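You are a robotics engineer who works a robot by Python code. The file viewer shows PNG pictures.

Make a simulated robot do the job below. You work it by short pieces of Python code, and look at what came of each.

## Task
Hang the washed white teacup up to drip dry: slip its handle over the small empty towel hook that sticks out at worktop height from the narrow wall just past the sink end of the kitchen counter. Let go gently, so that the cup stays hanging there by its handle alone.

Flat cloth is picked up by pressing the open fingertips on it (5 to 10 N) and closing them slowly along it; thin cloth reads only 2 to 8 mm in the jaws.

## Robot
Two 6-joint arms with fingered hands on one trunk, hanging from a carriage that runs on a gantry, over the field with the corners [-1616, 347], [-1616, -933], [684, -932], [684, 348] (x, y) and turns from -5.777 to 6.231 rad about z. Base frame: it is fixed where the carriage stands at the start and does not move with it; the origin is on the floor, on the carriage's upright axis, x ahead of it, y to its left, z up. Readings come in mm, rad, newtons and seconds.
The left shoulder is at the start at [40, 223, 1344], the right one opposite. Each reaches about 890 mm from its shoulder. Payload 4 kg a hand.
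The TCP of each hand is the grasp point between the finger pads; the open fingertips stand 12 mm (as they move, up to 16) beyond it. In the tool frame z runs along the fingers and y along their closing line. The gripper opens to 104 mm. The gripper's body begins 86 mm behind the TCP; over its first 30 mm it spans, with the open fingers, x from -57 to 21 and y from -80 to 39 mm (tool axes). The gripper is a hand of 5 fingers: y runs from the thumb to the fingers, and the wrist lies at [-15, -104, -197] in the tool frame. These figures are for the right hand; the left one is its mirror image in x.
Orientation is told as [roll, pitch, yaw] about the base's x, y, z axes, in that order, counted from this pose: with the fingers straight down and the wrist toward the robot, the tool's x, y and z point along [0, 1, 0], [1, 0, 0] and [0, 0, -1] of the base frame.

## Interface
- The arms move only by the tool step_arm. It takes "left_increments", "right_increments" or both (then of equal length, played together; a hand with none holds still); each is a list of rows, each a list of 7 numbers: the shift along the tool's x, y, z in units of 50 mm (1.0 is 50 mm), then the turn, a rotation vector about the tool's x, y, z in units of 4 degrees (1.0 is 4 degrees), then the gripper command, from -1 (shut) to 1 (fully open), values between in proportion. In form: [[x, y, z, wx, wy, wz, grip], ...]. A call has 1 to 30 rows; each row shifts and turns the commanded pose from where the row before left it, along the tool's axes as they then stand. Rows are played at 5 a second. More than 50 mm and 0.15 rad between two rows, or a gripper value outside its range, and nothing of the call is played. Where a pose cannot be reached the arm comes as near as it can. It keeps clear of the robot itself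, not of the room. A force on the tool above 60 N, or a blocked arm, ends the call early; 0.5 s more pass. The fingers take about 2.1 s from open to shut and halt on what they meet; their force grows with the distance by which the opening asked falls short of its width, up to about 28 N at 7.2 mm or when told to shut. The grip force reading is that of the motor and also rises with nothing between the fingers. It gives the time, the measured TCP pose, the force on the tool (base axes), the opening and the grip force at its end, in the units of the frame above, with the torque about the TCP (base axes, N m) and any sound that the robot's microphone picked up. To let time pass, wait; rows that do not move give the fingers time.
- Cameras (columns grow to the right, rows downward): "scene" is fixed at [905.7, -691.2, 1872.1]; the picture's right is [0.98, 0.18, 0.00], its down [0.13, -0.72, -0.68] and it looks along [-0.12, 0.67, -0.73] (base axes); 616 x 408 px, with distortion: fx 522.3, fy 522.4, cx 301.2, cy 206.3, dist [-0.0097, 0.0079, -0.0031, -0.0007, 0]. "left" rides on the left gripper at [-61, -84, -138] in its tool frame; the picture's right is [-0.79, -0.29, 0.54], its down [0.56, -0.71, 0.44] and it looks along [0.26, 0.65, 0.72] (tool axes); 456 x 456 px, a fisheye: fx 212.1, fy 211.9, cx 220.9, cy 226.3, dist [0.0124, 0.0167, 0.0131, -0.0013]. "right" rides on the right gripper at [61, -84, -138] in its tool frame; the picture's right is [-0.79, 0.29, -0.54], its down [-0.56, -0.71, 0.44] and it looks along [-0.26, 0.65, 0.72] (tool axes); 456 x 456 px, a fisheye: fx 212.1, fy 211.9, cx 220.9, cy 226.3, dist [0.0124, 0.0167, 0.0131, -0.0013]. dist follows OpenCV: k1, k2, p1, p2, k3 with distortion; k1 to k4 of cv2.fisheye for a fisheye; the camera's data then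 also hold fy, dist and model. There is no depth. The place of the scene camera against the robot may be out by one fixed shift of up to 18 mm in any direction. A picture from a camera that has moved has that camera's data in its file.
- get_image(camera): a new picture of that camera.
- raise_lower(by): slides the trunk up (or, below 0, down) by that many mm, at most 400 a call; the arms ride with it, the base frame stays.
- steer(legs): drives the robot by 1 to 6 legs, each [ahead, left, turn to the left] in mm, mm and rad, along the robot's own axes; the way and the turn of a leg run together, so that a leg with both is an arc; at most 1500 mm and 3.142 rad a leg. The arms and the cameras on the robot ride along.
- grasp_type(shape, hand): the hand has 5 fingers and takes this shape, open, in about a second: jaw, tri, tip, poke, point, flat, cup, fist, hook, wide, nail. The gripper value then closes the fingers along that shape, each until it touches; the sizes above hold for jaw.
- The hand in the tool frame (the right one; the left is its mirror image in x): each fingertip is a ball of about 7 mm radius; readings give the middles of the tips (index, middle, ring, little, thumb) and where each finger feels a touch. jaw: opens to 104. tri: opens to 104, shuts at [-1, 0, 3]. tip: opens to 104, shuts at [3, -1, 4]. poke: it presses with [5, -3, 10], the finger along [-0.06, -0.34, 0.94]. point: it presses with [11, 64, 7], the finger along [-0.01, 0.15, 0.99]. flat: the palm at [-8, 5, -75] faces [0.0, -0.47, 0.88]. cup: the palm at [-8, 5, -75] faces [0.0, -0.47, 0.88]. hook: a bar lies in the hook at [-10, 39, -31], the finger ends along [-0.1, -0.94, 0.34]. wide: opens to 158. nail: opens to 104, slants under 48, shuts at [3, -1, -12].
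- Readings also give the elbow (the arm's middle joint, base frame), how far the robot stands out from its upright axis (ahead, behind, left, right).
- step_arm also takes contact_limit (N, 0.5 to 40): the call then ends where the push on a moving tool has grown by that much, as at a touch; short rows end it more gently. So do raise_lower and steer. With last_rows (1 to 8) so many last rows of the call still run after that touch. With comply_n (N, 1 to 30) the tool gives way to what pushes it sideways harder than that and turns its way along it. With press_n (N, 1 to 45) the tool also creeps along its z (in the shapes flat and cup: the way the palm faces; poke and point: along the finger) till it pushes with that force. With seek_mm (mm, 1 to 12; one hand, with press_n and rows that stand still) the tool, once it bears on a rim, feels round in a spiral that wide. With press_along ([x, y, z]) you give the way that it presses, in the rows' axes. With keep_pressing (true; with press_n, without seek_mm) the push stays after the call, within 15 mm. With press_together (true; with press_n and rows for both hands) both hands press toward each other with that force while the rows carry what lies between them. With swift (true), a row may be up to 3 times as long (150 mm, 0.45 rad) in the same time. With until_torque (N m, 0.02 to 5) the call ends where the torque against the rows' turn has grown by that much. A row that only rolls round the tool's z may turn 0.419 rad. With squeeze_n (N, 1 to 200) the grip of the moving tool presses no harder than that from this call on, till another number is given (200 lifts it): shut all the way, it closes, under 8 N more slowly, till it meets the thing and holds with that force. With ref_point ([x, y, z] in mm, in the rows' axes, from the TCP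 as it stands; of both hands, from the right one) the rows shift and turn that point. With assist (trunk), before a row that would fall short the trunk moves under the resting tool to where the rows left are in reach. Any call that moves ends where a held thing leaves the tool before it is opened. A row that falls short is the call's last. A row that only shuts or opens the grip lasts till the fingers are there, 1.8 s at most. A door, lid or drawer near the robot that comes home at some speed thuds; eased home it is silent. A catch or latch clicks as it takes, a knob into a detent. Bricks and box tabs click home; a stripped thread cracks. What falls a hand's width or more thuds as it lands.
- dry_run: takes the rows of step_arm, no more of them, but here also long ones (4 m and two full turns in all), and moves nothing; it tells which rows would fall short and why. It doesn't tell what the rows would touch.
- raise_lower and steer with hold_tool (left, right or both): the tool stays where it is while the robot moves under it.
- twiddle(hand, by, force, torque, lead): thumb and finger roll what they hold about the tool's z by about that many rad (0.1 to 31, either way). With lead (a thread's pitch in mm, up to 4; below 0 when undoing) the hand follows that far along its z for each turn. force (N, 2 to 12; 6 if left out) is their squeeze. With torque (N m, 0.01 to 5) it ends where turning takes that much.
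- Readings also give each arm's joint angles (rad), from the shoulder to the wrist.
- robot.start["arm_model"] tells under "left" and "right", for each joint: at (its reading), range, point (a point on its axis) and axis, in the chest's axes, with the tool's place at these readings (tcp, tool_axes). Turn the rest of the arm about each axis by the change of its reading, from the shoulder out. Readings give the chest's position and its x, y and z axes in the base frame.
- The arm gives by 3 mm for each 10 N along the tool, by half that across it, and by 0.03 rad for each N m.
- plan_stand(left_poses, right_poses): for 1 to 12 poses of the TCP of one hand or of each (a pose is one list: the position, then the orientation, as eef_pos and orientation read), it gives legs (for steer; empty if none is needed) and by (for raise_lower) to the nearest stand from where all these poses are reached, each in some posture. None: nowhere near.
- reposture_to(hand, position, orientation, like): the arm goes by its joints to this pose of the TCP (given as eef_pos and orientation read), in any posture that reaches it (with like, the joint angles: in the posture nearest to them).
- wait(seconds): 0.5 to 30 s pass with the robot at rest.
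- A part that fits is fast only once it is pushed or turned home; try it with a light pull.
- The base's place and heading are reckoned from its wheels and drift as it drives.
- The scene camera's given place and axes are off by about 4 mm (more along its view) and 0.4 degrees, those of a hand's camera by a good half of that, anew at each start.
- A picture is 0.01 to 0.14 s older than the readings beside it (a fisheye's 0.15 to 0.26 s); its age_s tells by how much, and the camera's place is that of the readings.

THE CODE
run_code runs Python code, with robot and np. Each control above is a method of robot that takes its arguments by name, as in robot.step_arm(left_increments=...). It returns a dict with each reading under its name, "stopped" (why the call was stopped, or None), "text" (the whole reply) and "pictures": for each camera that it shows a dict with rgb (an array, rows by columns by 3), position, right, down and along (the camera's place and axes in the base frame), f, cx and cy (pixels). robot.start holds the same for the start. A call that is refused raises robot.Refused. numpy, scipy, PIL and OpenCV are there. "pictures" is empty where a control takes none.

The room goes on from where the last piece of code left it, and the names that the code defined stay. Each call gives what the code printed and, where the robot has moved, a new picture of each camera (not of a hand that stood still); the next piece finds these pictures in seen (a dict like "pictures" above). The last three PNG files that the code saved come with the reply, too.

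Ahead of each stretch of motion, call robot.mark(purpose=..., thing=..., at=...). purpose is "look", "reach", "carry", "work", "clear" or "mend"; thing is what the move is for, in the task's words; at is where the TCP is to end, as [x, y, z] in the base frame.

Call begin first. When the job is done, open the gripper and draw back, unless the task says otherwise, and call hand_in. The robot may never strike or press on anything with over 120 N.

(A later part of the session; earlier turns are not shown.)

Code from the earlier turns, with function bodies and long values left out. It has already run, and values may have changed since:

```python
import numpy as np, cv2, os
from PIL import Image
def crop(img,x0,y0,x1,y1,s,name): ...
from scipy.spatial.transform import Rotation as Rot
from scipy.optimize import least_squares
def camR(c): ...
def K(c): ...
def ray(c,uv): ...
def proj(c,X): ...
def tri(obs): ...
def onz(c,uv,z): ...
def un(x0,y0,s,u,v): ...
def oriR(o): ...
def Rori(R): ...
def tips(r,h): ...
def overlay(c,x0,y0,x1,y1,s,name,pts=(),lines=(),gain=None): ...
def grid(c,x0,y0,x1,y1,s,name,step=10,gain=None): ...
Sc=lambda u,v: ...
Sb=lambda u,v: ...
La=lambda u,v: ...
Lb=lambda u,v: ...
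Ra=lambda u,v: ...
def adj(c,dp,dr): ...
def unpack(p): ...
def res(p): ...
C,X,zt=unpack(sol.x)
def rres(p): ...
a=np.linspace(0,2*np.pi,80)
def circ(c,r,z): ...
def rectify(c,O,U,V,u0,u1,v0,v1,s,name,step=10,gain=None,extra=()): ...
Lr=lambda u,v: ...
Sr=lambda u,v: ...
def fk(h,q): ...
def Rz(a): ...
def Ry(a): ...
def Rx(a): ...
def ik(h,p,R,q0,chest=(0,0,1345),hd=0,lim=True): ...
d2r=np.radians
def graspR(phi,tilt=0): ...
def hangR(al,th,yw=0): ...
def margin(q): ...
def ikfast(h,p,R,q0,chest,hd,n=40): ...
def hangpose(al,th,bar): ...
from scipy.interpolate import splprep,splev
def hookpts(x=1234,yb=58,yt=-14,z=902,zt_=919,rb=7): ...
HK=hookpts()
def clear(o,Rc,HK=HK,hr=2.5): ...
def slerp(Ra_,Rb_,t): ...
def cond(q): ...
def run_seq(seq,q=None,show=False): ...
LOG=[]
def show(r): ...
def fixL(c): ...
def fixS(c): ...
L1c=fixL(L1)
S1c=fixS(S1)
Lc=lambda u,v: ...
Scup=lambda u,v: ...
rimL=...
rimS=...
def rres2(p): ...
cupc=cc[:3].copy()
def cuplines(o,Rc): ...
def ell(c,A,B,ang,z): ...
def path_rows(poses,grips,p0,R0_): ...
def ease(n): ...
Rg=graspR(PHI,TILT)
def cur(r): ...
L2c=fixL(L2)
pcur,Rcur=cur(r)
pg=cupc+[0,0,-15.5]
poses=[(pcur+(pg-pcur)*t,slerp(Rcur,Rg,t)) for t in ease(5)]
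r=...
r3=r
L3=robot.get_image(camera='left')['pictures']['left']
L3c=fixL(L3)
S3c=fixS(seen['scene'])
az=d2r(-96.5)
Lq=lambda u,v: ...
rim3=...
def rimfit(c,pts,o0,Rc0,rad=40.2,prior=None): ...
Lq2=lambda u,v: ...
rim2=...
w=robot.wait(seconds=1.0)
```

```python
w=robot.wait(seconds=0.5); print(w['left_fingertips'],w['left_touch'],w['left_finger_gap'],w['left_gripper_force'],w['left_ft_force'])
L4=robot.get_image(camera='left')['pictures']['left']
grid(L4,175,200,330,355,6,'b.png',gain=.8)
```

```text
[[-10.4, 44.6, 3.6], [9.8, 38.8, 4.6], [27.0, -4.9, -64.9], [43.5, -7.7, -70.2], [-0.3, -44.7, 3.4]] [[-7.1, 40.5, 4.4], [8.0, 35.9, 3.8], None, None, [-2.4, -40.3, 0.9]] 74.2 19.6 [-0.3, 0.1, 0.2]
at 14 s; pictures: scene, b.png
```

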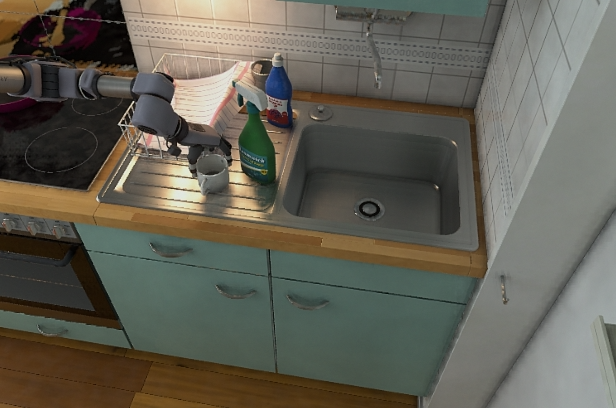

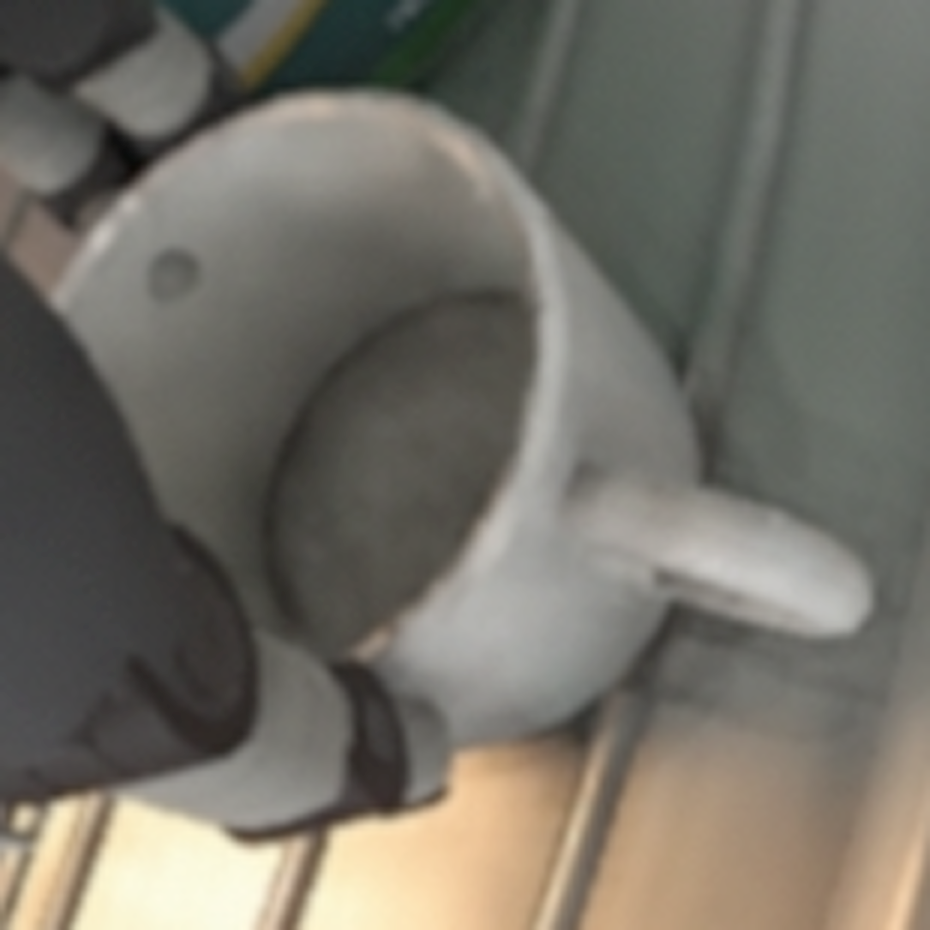

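```python
pcur,Rcur=cur(w)
robot.mark(purpose='carry',thing='white teacup',at=[1205,-4,846])
poses=[(pcur+np.array([-10*t*t,-25*t*t,50*t]),Rcur) for t in ease(7)]
rows=path_rows(poses,[-1]*7,pcur,Rcur)
dr=robot.dry_run(left_increments=rows)['text']; print(dr)
if dr.startswith('every row'):
    r=show(robot.step_arm(left_increments=rows))
    L5=robot.get_image(camera='left')['pictures']['left']; r5=r
    grid(L5,175,200,330,355,6,'b.png',gain=.8)
```

```text
every row is in reach
left fingertips at the last pose, as now bent (base frame): [[542.0, 226.0, 1010.0], [525.0, 238.0, 1010.0], [479.0, 220.0, 1077.0], [466.0, 230.0, 1082.0], [469.0, 175.0, 1008.0]]
stopped: None
  time 16.2
  left_eef_pos [503.1, 202.9, 1012.0]
  left_orientation [0.005, -0.036, 0.72]
  left_ft_force [0.0, 0.3, -2.7]
  left_ft_torque [0.03, -0.02, -0.01]
  left_finger_gap 74.1
  left_gripper_force 20.0
  left_shape tri
  left_fingertips [[-10.4, 44.6, 3.6], [9.8, 38.8, 4.6], [27.0, -4.9, -64.9], [43.5, -7.7, -70.2], [-0.3, -44.7, 3.4]]
  left_touch [[-7.3, 40.1, 4.3], [8.2, 34.9, 3.5], None, None, [-2.2, -40.2, 1.0]]
  left_joint angles [0.077, 1.025, 0.0, 1.972, -2.644, 1.499, -2.131]
  left_elbow [128.1, 272.4, 1169.7]
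  right_eef_pos [635.6, -669.3, 1266.7]
  robot x, y, heading [43.9, -248.7, -0.004]
  chest position [42.4, -244.1, 1344.3]
at 16 s; pictures: scene, left, b.png
```

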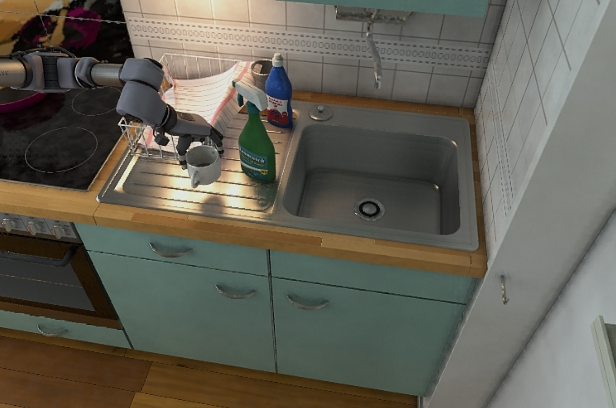

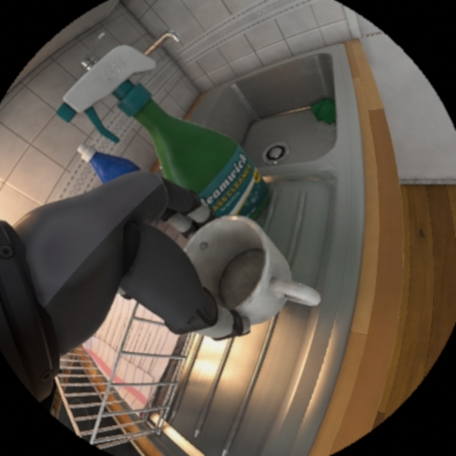

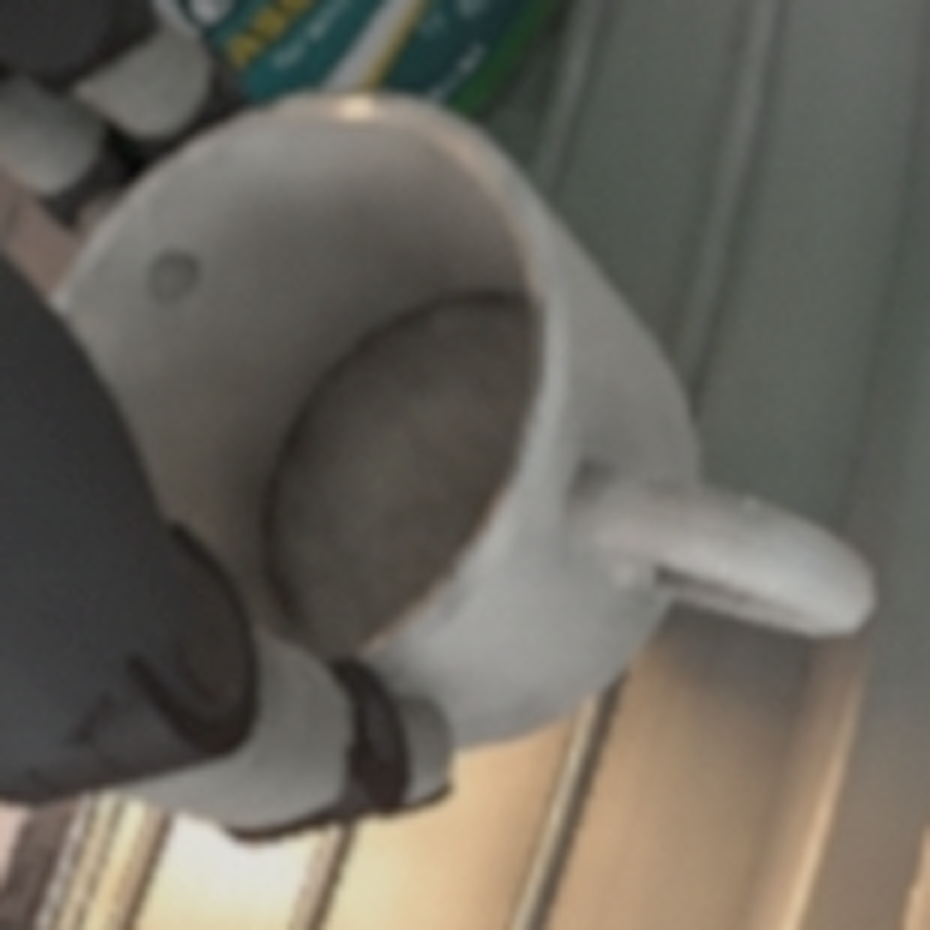

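```python
print(sorted(os.listdir('pics'))[-20:])
Rp=LOG[1]['pictures'].get('right') or robot.get_image(camera='right')['pictures']['right']
Rp=robot.get_image(camera='right')['pictures']['right']
grid(Rp,228,100,456,400,4,'a.png',gain=.8)
rectify(Rp,[1359,0,0],[0,-1,0],[0,0,1],300,2500,0,2000,.45,'b.png',step=200,gain=.8)
grid(L5,330,0,456,300,3,'c.png')
```

```text
['022_right.json', '022_right.png', '022_scene.json', '022_scene.png', '024_left.json', '024_left.png', '025_left.json', '025_left.png', '025_right.json', '025_right.png', '025_scene.json', '025_scene.png', '028_left.json', '028_left.png', '029_left.json', '029_left.png', '029_right.json', '029_right.png', '029_scene.json', '029_scene.png']
at 16 s; pictures: a.png, b.png, c.png
```

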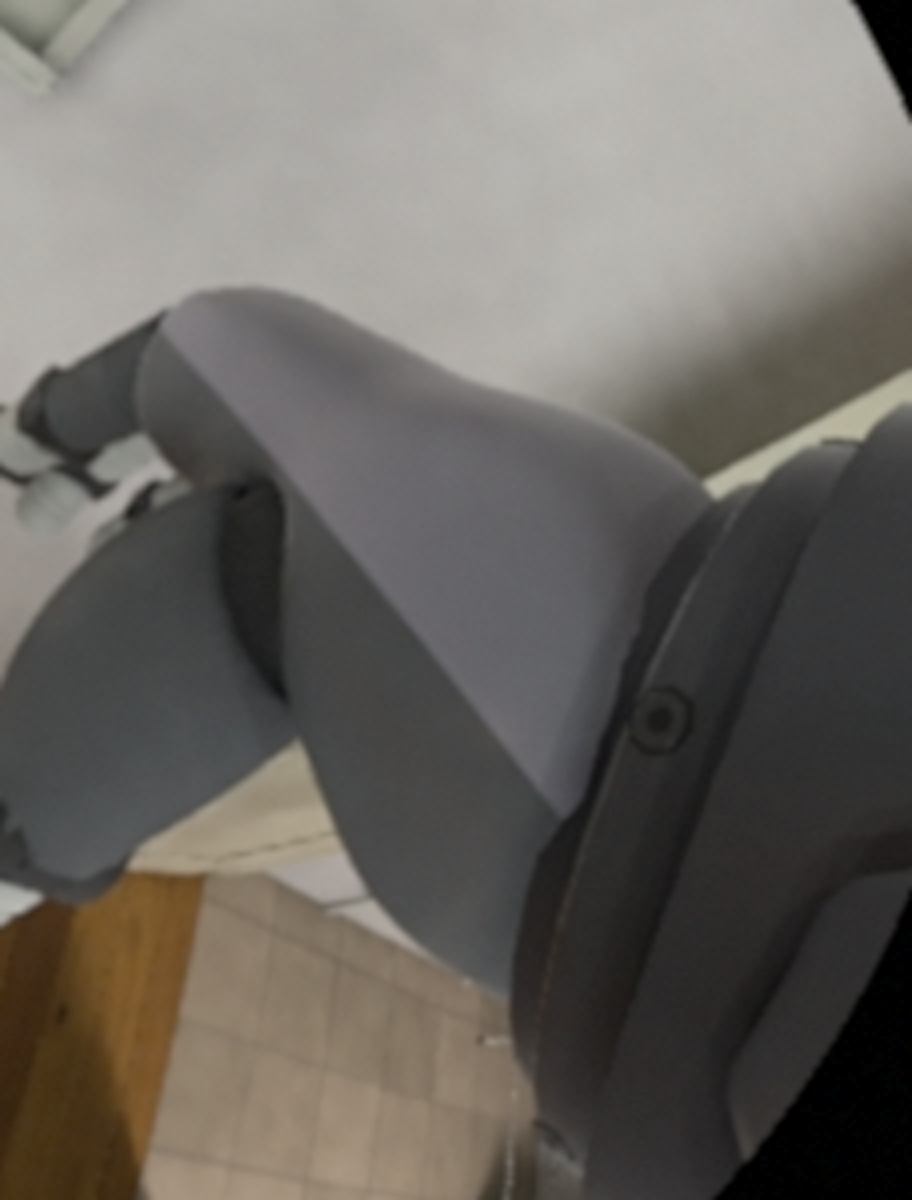

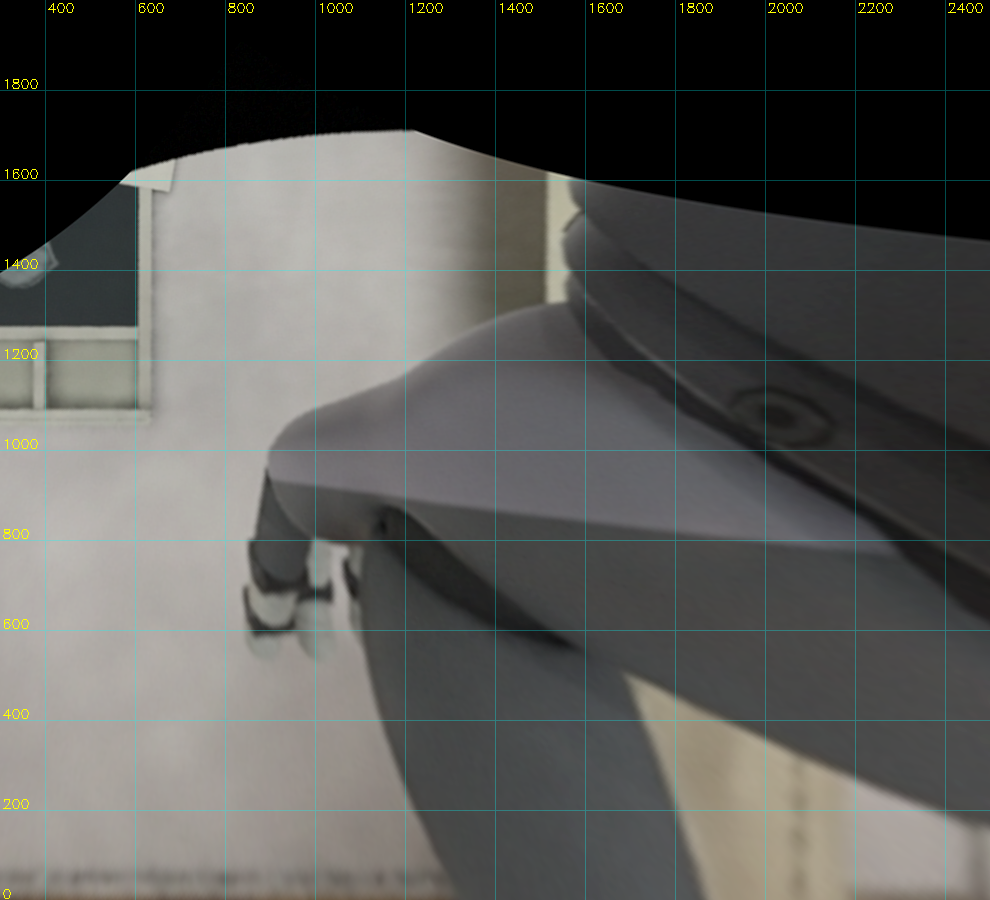

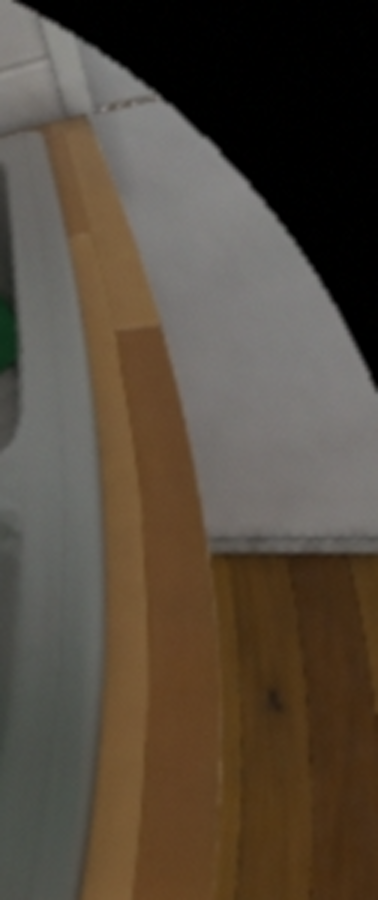

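```python
import json,glob
def loadpic(n):
    c=json.load(open(n+'.json')); 
    c={k:(np.array(v) if isinstance(v,list) else v) for k,v in c.items()}
    c['rgb']=np.array(Image.open(n+'.png').convert('RGB')); return c
for f in sorted(glob.glob('pics/*right.json')):
    c=json.load(open(f)); print(f,c.get('position'))
print(c)
```

```text
pics/000_right.json [507.9, -364.1, 1405.5]
pics/001_right.json [507.9, -364.1, 1405.5]
pics/003_right.json [507.9, -364.1, 1405.5]
pics/006_right.json [466.6, -573.4, 1405.2]
pics/011_right.json [466.6, -573.4, 1405.2]
pics/015_right.json [550.4, -608.5, 1404.0]
pics/019_right.json [550.4, -608.5, 1404.0]
pics/022_right.json [550.4, -608.5, 1404.0]
pics/025_right.json [550.4, -608.5, 1404.0]
pics/029_right.json [550.3, -608.6, 1404.0]
pics/030_right.json [550.3, -608.6, 1404.0]
pics/031_right.json [550.3, -608.6, 1404.0]
{'position': [550.3, -608.6, 1404.0], 'right': [0.2896, -0.7882, 0.5429], 'down': [-0.7059, -0.559, -0.4349], 'along': [0.6463, -0.2573, -0.7184], 'f': 212.1, 'cx': 220.9, 'cy': 226.3, 'fy': 211.9, 'dist': [0.0124, 0.0167, 0.0131, -0.0013], 'model': 'fisheye', 'age_s': 0.22}
at 16 s; pictures: none, as the robot has not moved
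```

```python
Rb=loadpic('pics/006_right'); Rc_=loadpic('pics/031_right')
i1=rectify(Rb,[1359,0,0],[0,-1,0],[0,0,1],1200,1700,1250,1700,1.6,None,step=50)
i2=rectify(Rc_,[1359,0,0],[0,-1,0],[0,0,1],1200,1700,1250,1700,1.6,None,step=50)
Image.fromarray(np.hstack([i1,i2])).save('a.png')
for c in (Rb,Rc_):
    ys=np.arange(-1400,-1600,-1.); out=[]
    for z in (1400,1450,1500,1550):
        uv=proj(c,np.c_[np.full(len(ys),1359),ys,np.full(len(ys),z)]).astype(np.float32)
        v=cv2.remap(c['rgb'].astype(np.float32).mean(2),uv[None,:,0],uv[None,:,1],cv2.INTER_CUBIC)[0]
        g_=np.convolve(np.diff(v),np.ones(9),'same'); out.append(ys[g_.argmax()])
    print(c['position'],out)
```

```text
[ 466.6 -573.4 1405.2] [np.float64(-1481.0), np.float64(-1482.0), np.float64(-1483.0), np.float64(-1482.0)]
[ 550.3 -608.6 1404. ] [np.float64(-1514.0), np.float64(-1514.0), np.float64(-1514.0), np.float64(-1514.0)]
at 16 s; pictures: a.png
```

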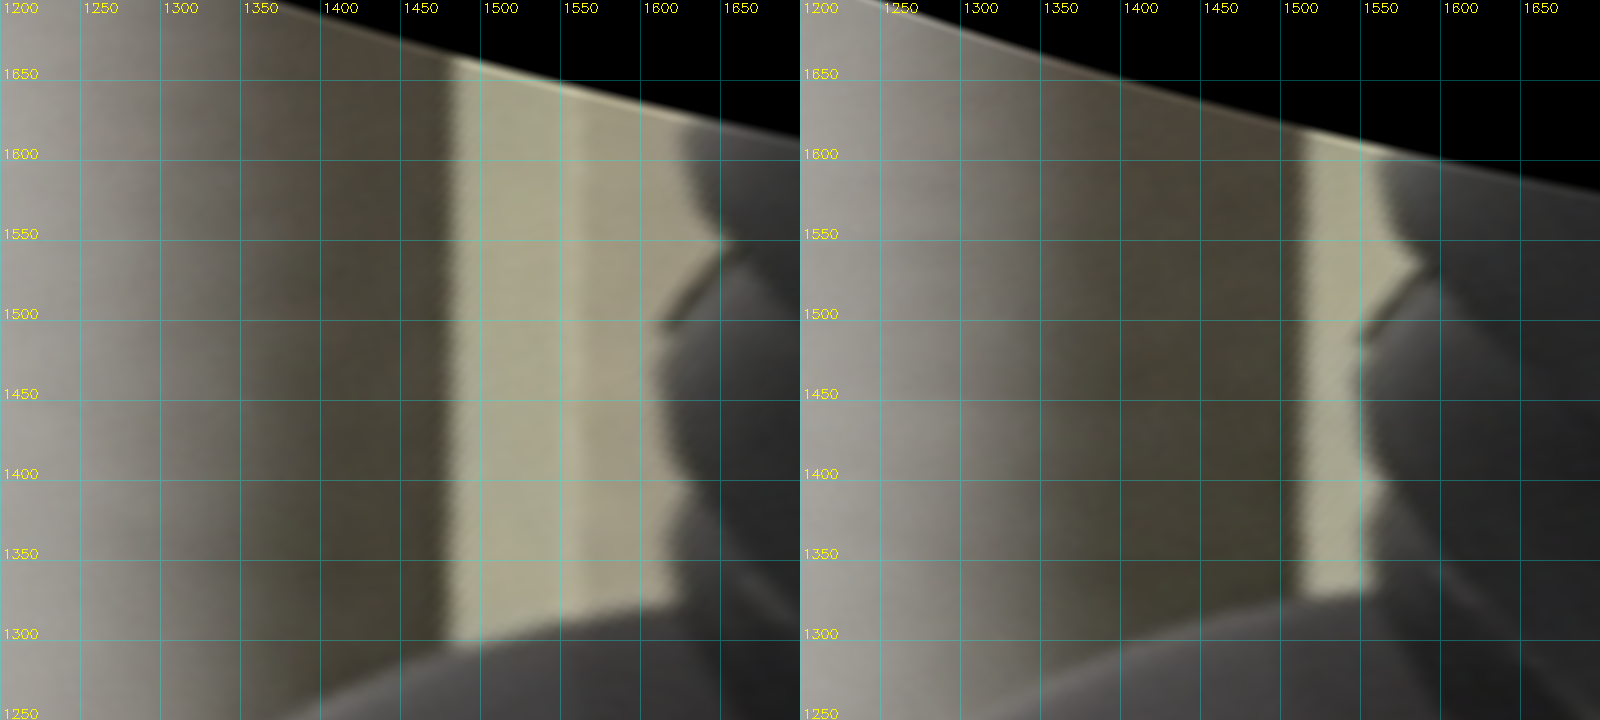

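```python
L5c=fixL(L5)
rim5=[Lq(*p) for p in [(66,298),(105,235),(165,172),(240,124),(330,100),(400,113),(465,152),(515,208),(545,280),(556,350),(547,430),(522,503),(487,560),(445,607),(395,645)]]
flo5=[Lq(*p) for p in [(520,296),(470,297),(410,318),(350,360),(300,420),(270,490),(270,560),(295,630)]]
flo2=[Lq2(*p) for p in [(575,300),(520,298),(450,320),(385,370),(335,440),(312,520),(320,600),(360,670)]]
sil5=[Lq(*p) for p in [(600,270),(650,335),(685,400),(701,465),(665,612),(630,660),(590,702),(540,730),(470,749)]]
sil2=[Lq2(*p) for p in [(680,312),(725,370),(752,440),(754,500),(715,630),(670,690),(610,730),(540,750),(460,750)]]
def circres(c,pts,o,Rc,rad,h):
    n=Rc[:,2]; oo=o+n*h; d=ray(c,np.array(pts)); t=((oo-c['position'])@n)/(d@n); x=c['position']+d*t[:,None]
    return np.linalg.norm(x-oo,axis=1)-rad
rimL0=[un(195,190,7,*p) for p in [(370,146),(440,152),(505,190),(548,250),(561,320),(550,390),(522,460),(487,518),(420,575),(350,612),(280,627),(200,607),(140,555),(108,480),(106,400),(130,315),(180,245),(250,185),(310,158)]]
flo0=[un(195,190,7,*p) for p in [(430,320),(380,352),(330,405),(297,470),(293,540),(312,590)]]
def f(p):
    rad,rf,hf,zr=p[:4]; o0=np.r_[p[4:6],zr]; o1=np.r_[p[6:8],zr]; o5=p[8:11]; R5=Rot.from_rotvec([p[11],p[12],0]).as_matrix(); I=np.eye(3); o2=o1+np.r_[p[13:15],0]
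    return np.r_[circres(C['L'],rimL0,o0,I,rad,0)/.5,circres(C['L'],flo0,o0,I,rf,hf)/.8,circres(L1c,rimL,o1,I,rad,0)/.5,circres(S1c,rimS,o1,I,rad,0)/1.2,
      circres(L2c,rim2,o2,I,rad,0)/.4,circres(L2c,flo2,o2,I,rf,hf)/.6,circres(L5c,rim5,o5,R5,rad,0)/.4,circres(L5c,flo5,o5,R5,rf,hf)/.6,p[13:15]/1.5]
pt,Rt=cur(r5)
s=least_squares(f,np.r_[40,33,-60,976,449,214,512,229,pt+[0,0,14],0,0,0,0]); print(s.cost,s.x)
Jc=np.linalg.inv(s.jac.T@s.jac); print(np.sqrt(np.diag(Jc)))
RAD,RF,HF=s.x[:3]; o5=s.x[8:11]; R5=Rot.from_rotvec([s.x[11],s.x[12],0]).as_matrix(); fitS=s.x.copy()
print('in tool',Rt.T@(o5-pt),Rt.T@R5[:,2])
hc=np.array([(40,-10),(48,-9.3),(56,-9.8),(63,-13),(67,-19.5),(68.3,-26),(67,-33),(63,-39),(56,-43),(48,-45),(40,-46.5)],float)*RAD/40.2
tck,_=splprep(hc.T,s=0); hcl=np.array(splev(np.linspace(0,1,60),tck)).T
def cuplines(o,Rc):
    Ls=[np.c_[RAD*np.cos(a),RAD*np.sin(a),0*a],np.c_[hcl[:,0],0*hcl[:,0],hcl[:,1]],np.c_[RF*np.cos(a),RF*np.sin(a),0*a+HF]]
    return [o+l@Rc.T for l in Ls]
overlay(L5c,175,200,330,355,6,'a.png',lines=cuplines(o5,R5@Rz(d2r(-95))),gain=.8)
overlay(L2c,190,220,335,365,6,'b.png',lines=cuplines(np.r_[s.x[6:8]+s.x[13:15],s.x[3]],Rz(d2r(-96.5))),gain=.8)
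rectify(L1c,np.r_[s.x[6:8],s.x[3]],Rz(d2r(-96.5))[:,0],[0,0,1],20,95,-75,10,10,'c.png',extra=[hcl])
```

```text
48.253347705605385 [  40.067   35.373  -56.599  976.323  449.642  214.573  512.659  228.991  504.389  199.325 1025.184    0.003   -0.004   -0.713   -0.582]
[0.096 0.549 1.062 0.309 0.267 0.18  0.321 0.226 0.363 0.5   0.738 0.006 0.005 0.312 0.228]
in tool [ -3.472  -0.912 -13.243] [ 0.005  0.03  -1.   ]
at 16 s; pictures: a.png, b.png, c.png
```

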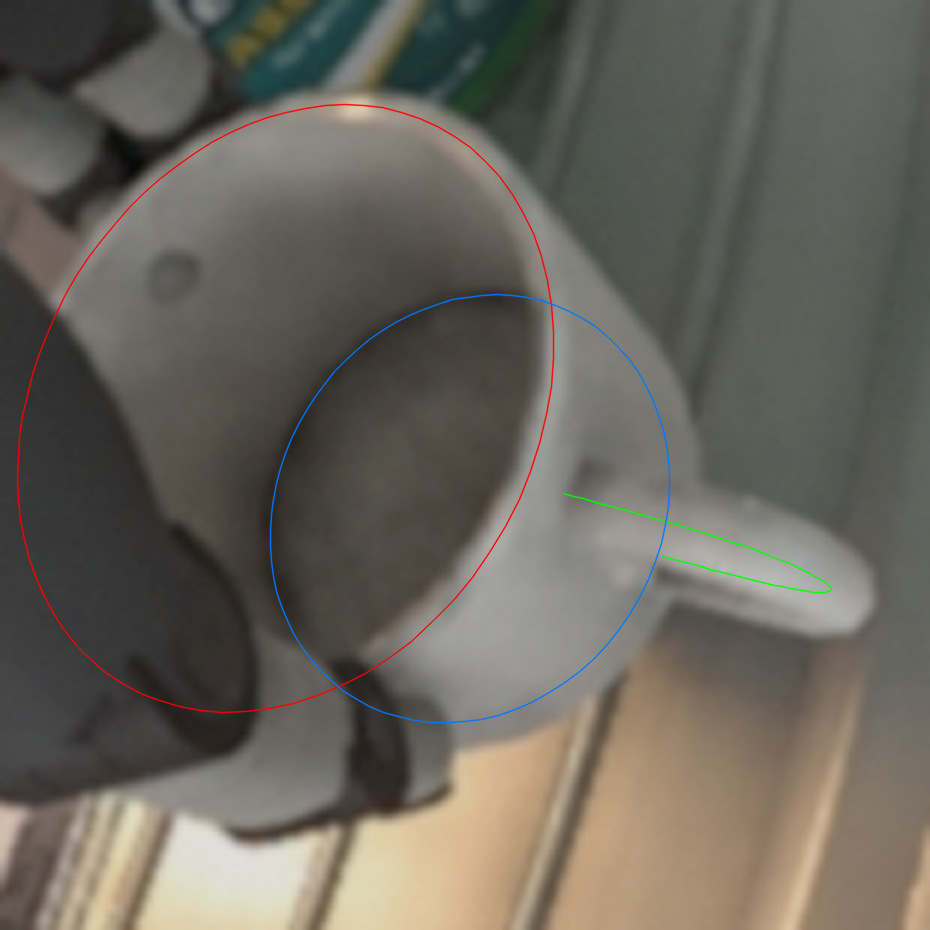

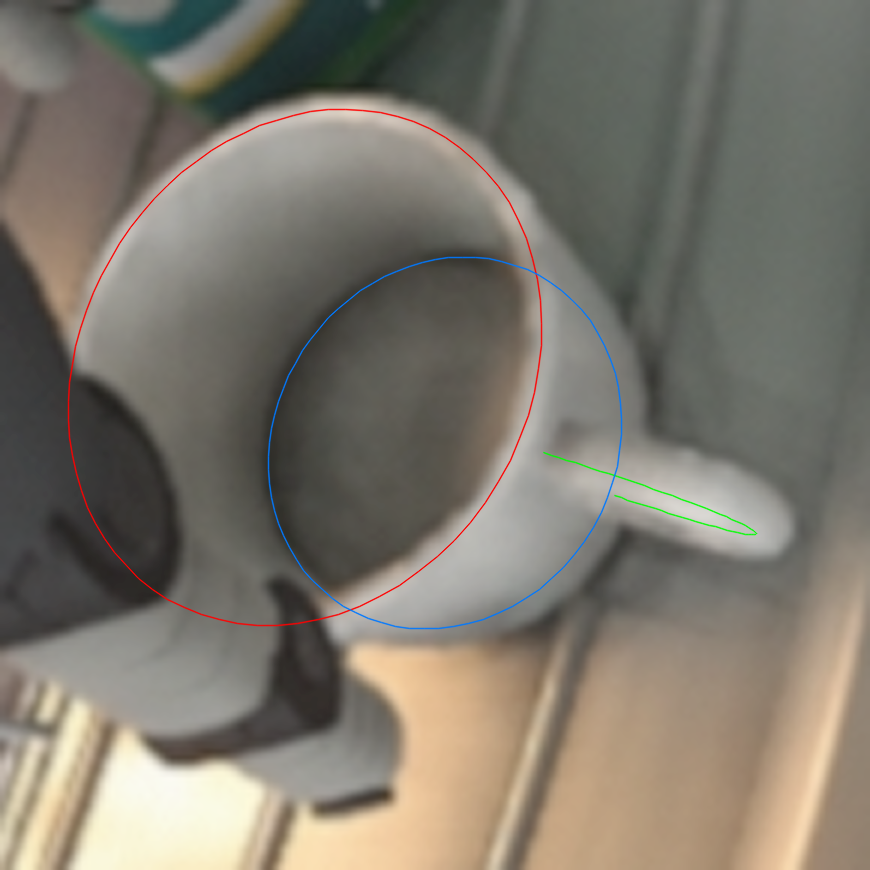

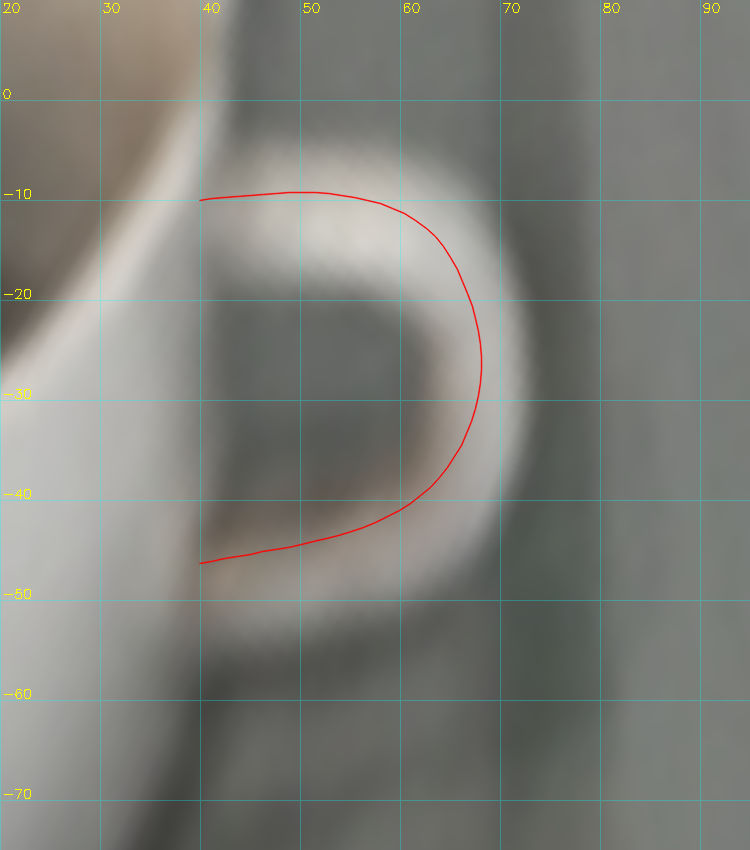

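```python
hc=np.array([(40,-12.5),(48,-11.6),(56,-12.2),(63,-15.8),(67,-22.5),(68.0,-29),(66.5,-36),(62,-42.3),(56,-45.6),(48,-47.7),(40,-49.3)],float)
tck,_=splprep(hc.T,s=0); hcl=np.array(splev(np.linspace(0,1,60),tck)).T
def tubemask(c,pts,rad,x0,y0,x1,y1,s):
    m=np.zeros(((y1-y0)*s,(x1-x0)*s),np.uint8); t=np.linspace(0,2*np.pi,20)
    for p in pts:
        v=p-c['position']; v=v/np.linalg.norm(v); u=np.cross(v,[0.1,0.2,1]); u/=np.linalg.norm(u); w_=np.cross(v,u)
        uv=proj(c,p+rad*(np.outer(np.cos(t),u)+np.outer(np.sin(t),w_)))
        cv2.fillConvexPoly(m,np.round((uv-[x0,y0]+.5)*s-.5).astype(np.int32),255)
    return m
def ov2(c,box,s,name,tubes=(),lines=(),pts=(),gain=None):
    im=overlay(c,*box,s,name,pts=pts,lines=lines,gain=gain)
    for i,(pp,rad) in enumerate(tubes):
        cs_,_=cv2.findContours(tubemask(c,pp,rad,*box,s),cv2.RETR_LIST,cv2.CHAIN_APPROX_NONE); cv2.drawContours(im,cs_,-1,[(255,255,0),(255,0,255),(0,255,255)][i%3],1)
    Image.fromarray(im).save(name); return im
def hpts(o,Rc): return o+np.c_[hcl[:,0],0*hcl[:,0],hcl[:,1]]@Rc.T
Rc5=R5@Rz(d2r(-96.0))
i1=ov2(L5c,(255,260,335,325),9,'a.png',tubes=[(hpts(o5,Rc5),5)],gain=.8)
i2=ov2(L2c,(260,270,340,335),9,'a.png',tubes=[(hpts(np.r_[fitS[6:8]+fitS[13:15],fitS[3]],Rz(d2r(-97))),5)],gain=.8)
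i3=ov2(L1c,(220,170,300,235),9,'a.png',tubes=[(hpts(np.r_[fitS[6:8],fitS[3]],Rz(d2r(-97))),5)],gain=.8)
i4=ov2(C['L'],(250,200,330,265),9,'a.png',tubes=[(hpts(np.r_[fitS[4:6],fitS[3]],Rz(d2r(-97))),5)],gain=.8)
Image.fromarray(np.vstack([np.hstack([i1,i2]),np.hstack([i3,i4])])).save('a.png')
# tool pose in cup frame
Rct=Rc5.T@Rt; pct=Rc5.T@(pt-o5); print(pct,Rct)
barc=np.array([60.7,0,-27.])
for chH in ([585,-555,1230.],[585,-555,1200.],[560,-555,1200.],[600,-555,1250.]):
    HP=[hangpose(15,42,[1234,-90,935]),hangpose(15,42,[1234,-10,925]),hangpose(15,20,[1234,0,910]),hangpose(15,3,[1234,0,902])]
    p_,R_=HP[-1]; HP.append((p_-R_[:,2]*70,R_))
    print(chH); ms,cs,qb=run_seq([(p,R,chH,0) for p,R in HP],q=np.array([0.4,.8,0,1.0,-1.8,.8,-.7]),show=True)
```

```text
[ -3.369  -1.71  -13.19 ] [[-0.679 -0.734 -0.026]
 [-0.734  0.678  0.017]
 [ 0.005  0.03  -1.   ]]
[585, -555, 1230.0]
[1204. -130.  893.] [ 585. -555. 1230.] [ 0.29  0.73  0.    1.43 -2.22  1.08 -0.31] [ 727. -102.  993.] 0.1 108 0.64
[1204.  -50.  883.] [ 585. -555. 1230.] [ 0.32  0.81  0.    1.18 -2.03  1.   -0.56] [ 728.  -82. 1015.] 0.0 99 0.84
[1204.  -22.  856.] [ 585. -555. 1230.] [ 0.29  0.78  0.    1.25 -2.43  0.91 -0.53] [ 724.  -90. 1005.] 0.2 90 0.43
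[1204.   -5.  844.] [ 585. -555. 1230.] [ 0.27  0.74  0.    1.3  -2.79  0.87 -0.49] [ 722. -101.  992.] 0.1 91 0.07
[1137.   -5.  864.] [ 585. -555. 1230.] [ 0.02  0.95  0.    1.58 -2.71  0.9  -0.24] [ 658.  -52. 1030.] 0.0 93 0.15
[585, -555, 1200.0]
[1204. -130.  893.] [ 585. -555. 1200.] [ 0.32  0.77  0.    1.47 -2.21  1.14 -0.27] [731. -93. 974.] 0.0 114 0.65
[1204.  -50.  883.] [ 585. -555. 1200.] [ 0.34  0.85  0.    1.24 -2.02  1.05 -0.5 ] [728. -73. 996.] 0.0 104 0.84
[1204.  -22.  856.] [ 585. -555. 1200.] [ 0.3   0.82  0.    1.31 -2.42  0.97 -0.49] [723. -80. 986.] 0.2 97 0.44
[1204.   -5.  844.] [ 585. -555. 1200.] [ 0.28  0.78  0.    1.37 -2.76  0.94 -0.47] [721. -91. 972.] 0.1 98 0.1
[1137.   -5.  864.] [ 585. -555. 1200.] [ 0.02  1.02  0.    1.63 -2.66  0.96 -0.21] [ 659.  -40. 1019.] 0.0 96 0.2
[560, -555, 1200.0]
[1204. -130.  893.] [ 560. -555. 1200.] [ 0.4   0.7   0.    1.38 -2.26  1.16 -0.32] [ 731. -110.  970.] 0.1 115 0.6
[1204.  -50.  883.] [ 560. -555. 1200.] [ 0.44  0.79  0.    1.14 -2.09  1.08 -0.55] [731. -88. 993.] 0.0 104 0.78
[1204.  -22.  856.] [ 560. -555. 1200.] [ 0.4   0.76  0.    1.21 -2.46  0.98 -0.56] [725. -95. 982.] 0.2 97 0.4
[1204.   -5.  844.] [ 560. -555. 1200.] [ 0.37  0.72  0.    1.27 -2.8   0.93 -0.54] [ 721. -105.  969.] 0.1 96 0.07
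[1137.   -5.  864.] [ 560. -555. 1200.] [ 0.12  0.93  0.    1.55 -2.69  0.98 -0.32] [656. -57. 999.] 0.0 100 0.17
[600, -555, 1250.0]
[1204. -130.  893.] [ 600. -555. 1250.] [ 0.22  0.74  0.    1.44 -2.21  1.02 -0.31] [ 725.  -99. 1009.] 0.0 103 0.65
[1204.  -50.  883.] [ 600. -555. 1250.] [ 0.25  0.82  0.    1.2  -1.99  0.95 -0.57] [ 728.  -80. 1030.] 0.0 94 0.87
[1204.  -22.  856.] [ 600. -555. 1250.] [ 0.23  0.79  0.    1.26 -2.42  0.86 -0.52] [ 725.  -88. 1021.] 0.2 85 0.44
[1204.   -5.  844.] [ 600. -555. 1250.] [ 0.21  0.74  0.    1.31 -2.8   0.82 -0.46] [ 724. -100. 1008.] 0.2 87 0.06
[1137.   -5.  864.] [ 600. -555. 1250.] [-0.04  0.95  0.    1.58 -2.74  0.86 -0.2 ] [ 662.  -52. 1049.] 0.0 88 0.12
at 16 s; pictures: a.png
```

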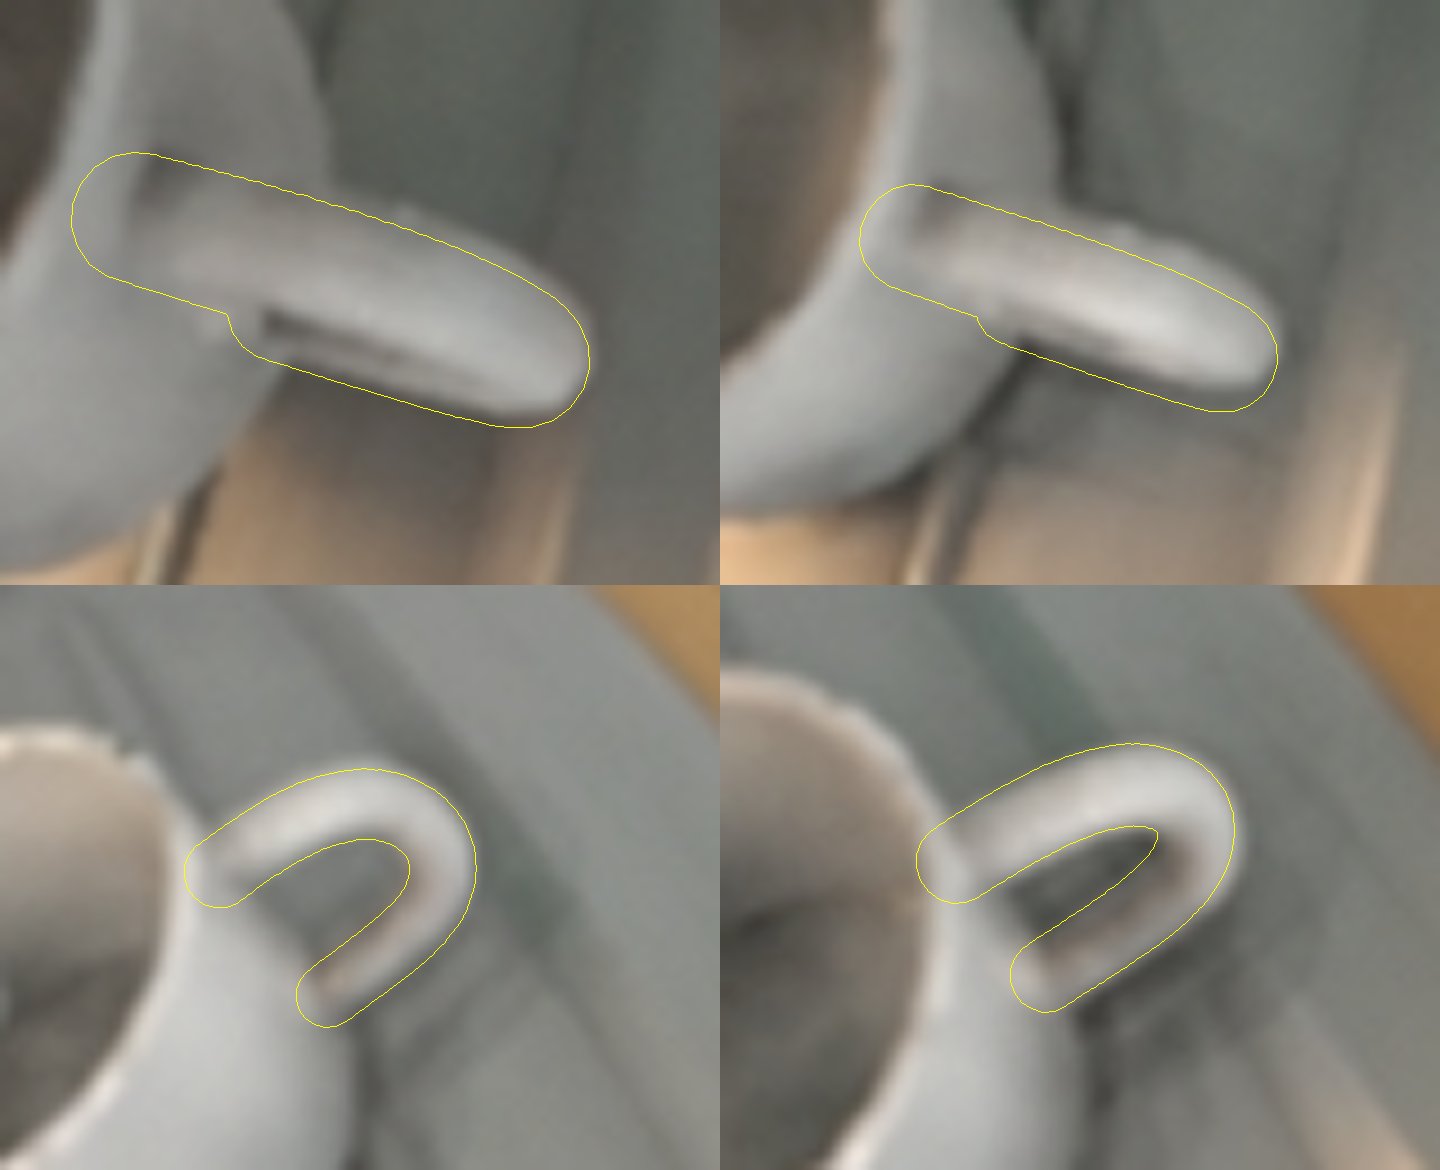

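```python
Rc5=R5@Rz(d2r(-95.4)); Rct=Rc5.T@Rt; pct=Rc5.T@(pt-o5)
r=robot.steer(legs=[[548,-340,0]]); print(r['stopped'],r['left_eef_pos'],r['chest position'],r['left_finger_gap'],r['left_ft_force'])
V=[]
if r['stopped'] is None:
    V.append((robot.get_image(camera='left')['pictures']['left'],r))
    r=show(robot.raise_lower(by=-125))
    V.append((robot.get_image(camera='left')['pictures']['left'],r))
    grid(V[0][0],0,0,456,456,2,'a.png')
```

```text
None [1042.9, -145.3, 1013.4] [577.5, -587.4, 1344.2] 74.1 [0.8, -0.1, -1.5]
stopped: None
  time 22.0
  left_eef_pos [1043.0, -145.4, 886.5]
  left_orientation [0.007, -0.032, 0.709]
  left_ft_force [0.2, -0.7, -3.1]
  left_ft_torque [0.03, -0.05, -0.01]
  left_finger_gap 73.0
  left_gripper_force 19.9
  left_shape tri
  left_fingertips [[-10.4, 44.6, 3.6], [9.8, 38.8, 4.6], [26.8, -4.2, -65.4], [42.9, -6.7, -69.2], [-0.3, -44.7, 3.4]]
  left_touch [[-8.2, 40.5, 4.0], [8.1, 35.6, 4.4], None, None, [-1.7, -39.9, 1.9]]
  left_joint angles [0.079, 1.018, 0.0, 1.967, -2.648, 1.499, -2.136]
  left_elbow [667.0, -74.8, 1043.3]
  right_eef_pos [1163.5, -1020.3, 1142.3]
  robot x, y, heading [576.6, -589.2, -0.014]
  chest position [577.0, -586.0, 1221.7]
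at 22 s; pictures: scene, right, left, a.png
```

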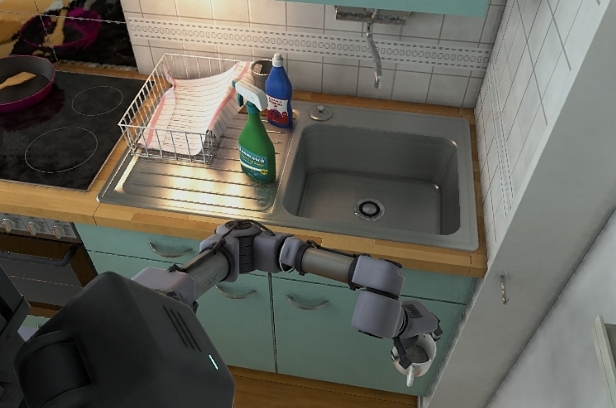

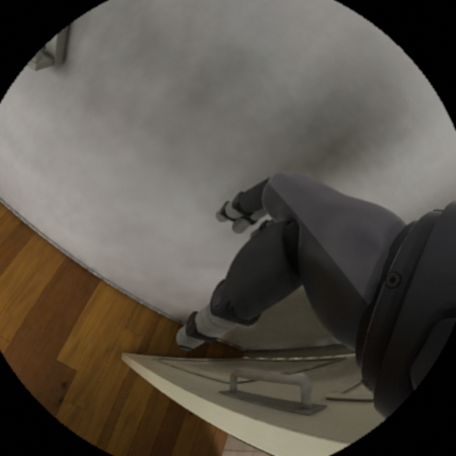

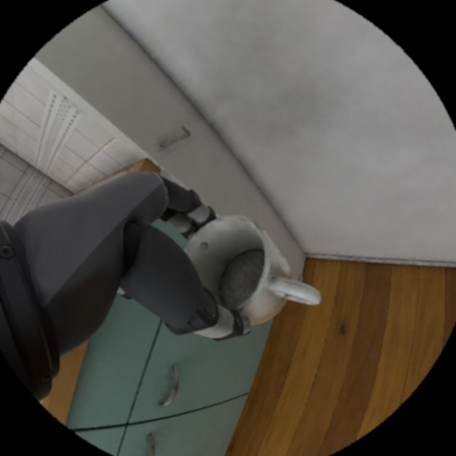

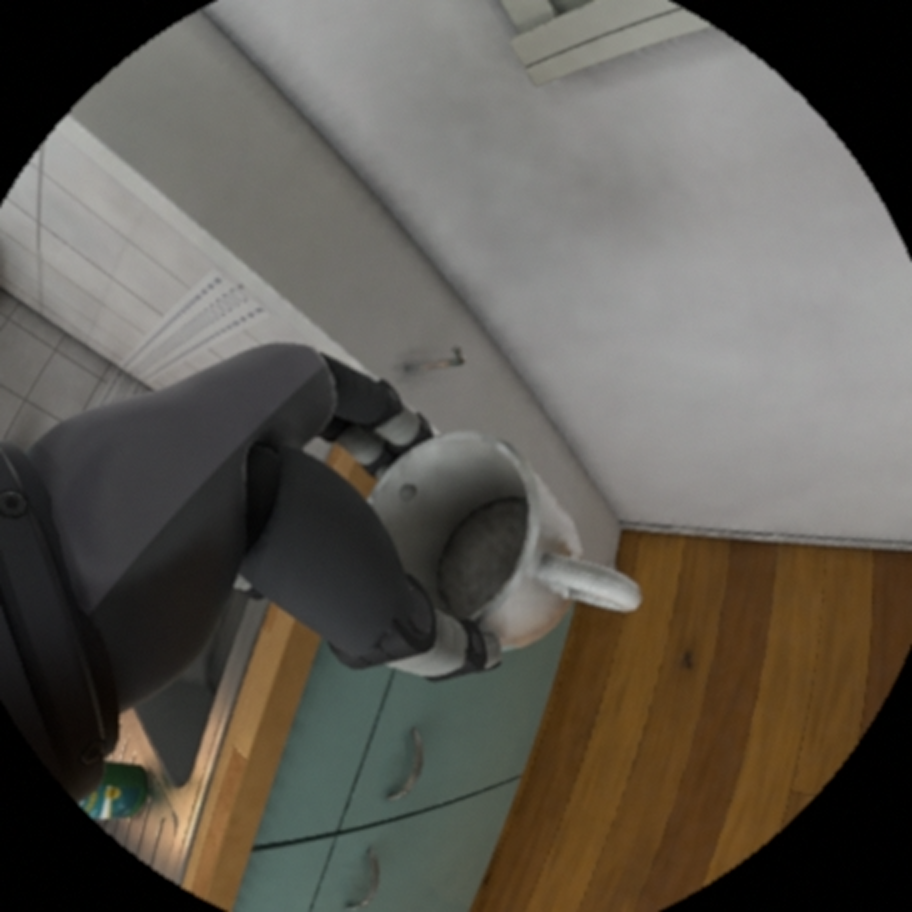

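```python
def cup_of(r): 
    pt,Rt=cur(r); Rc=Rt@Rct.T; return pt-Rc@pct,Rc
ims=[]
for c,rr in [(L5,r5)]+V:
    o,Rc=cup_of(rr)
    ims.append(ov2(fixL(c),(175,205,330,345),4,'a.png',tubes=[(hpts(o,Rc),5)],lines=[cuplines(o,Rc)[0],cuplines(o,Rc)[2]],gain=.8))
    Rt_=oriR(rr['left_orientation']); print(Rt_.T@(c['position']-rr['left_eef_pos']), Rot.from_matrix(Rt_.T@camR(c)).as_rotvec())
Image.fromarray(np.hstack(ims)).save('a.png')
i1=overlay(fixL(V[0][0]),190,155,250,205,14,'b.png',lines=[HK]); i2=overlay(fixL(V[1][0]),145,112,205,162,14,'b.png',lines=[HK])
Image.fromarray(np.hstack([i1,i2])).save('b.png')
o,Rc=cup_of(r)
ov2(fixS(seen['scene']),(380,310,460,400),10,'c.png',tubes=[(hpts(o,Rc),5)],lines=[cuplines(o,Rc)[0]],pts=[tips(r,'left')],gain=.7);
```

```text
[ -60.388  -82.611 -137.166] [-0.609 -0.825 -2.459]
[ -59.611  -84.303 -136.384] [-0.614 -0.826 -2.456]
[ -59.639  -84.23  -138.887] [-0.611 -0.827 -2.456]
at 22 s; pictures: a.png, b.png, c.png
```

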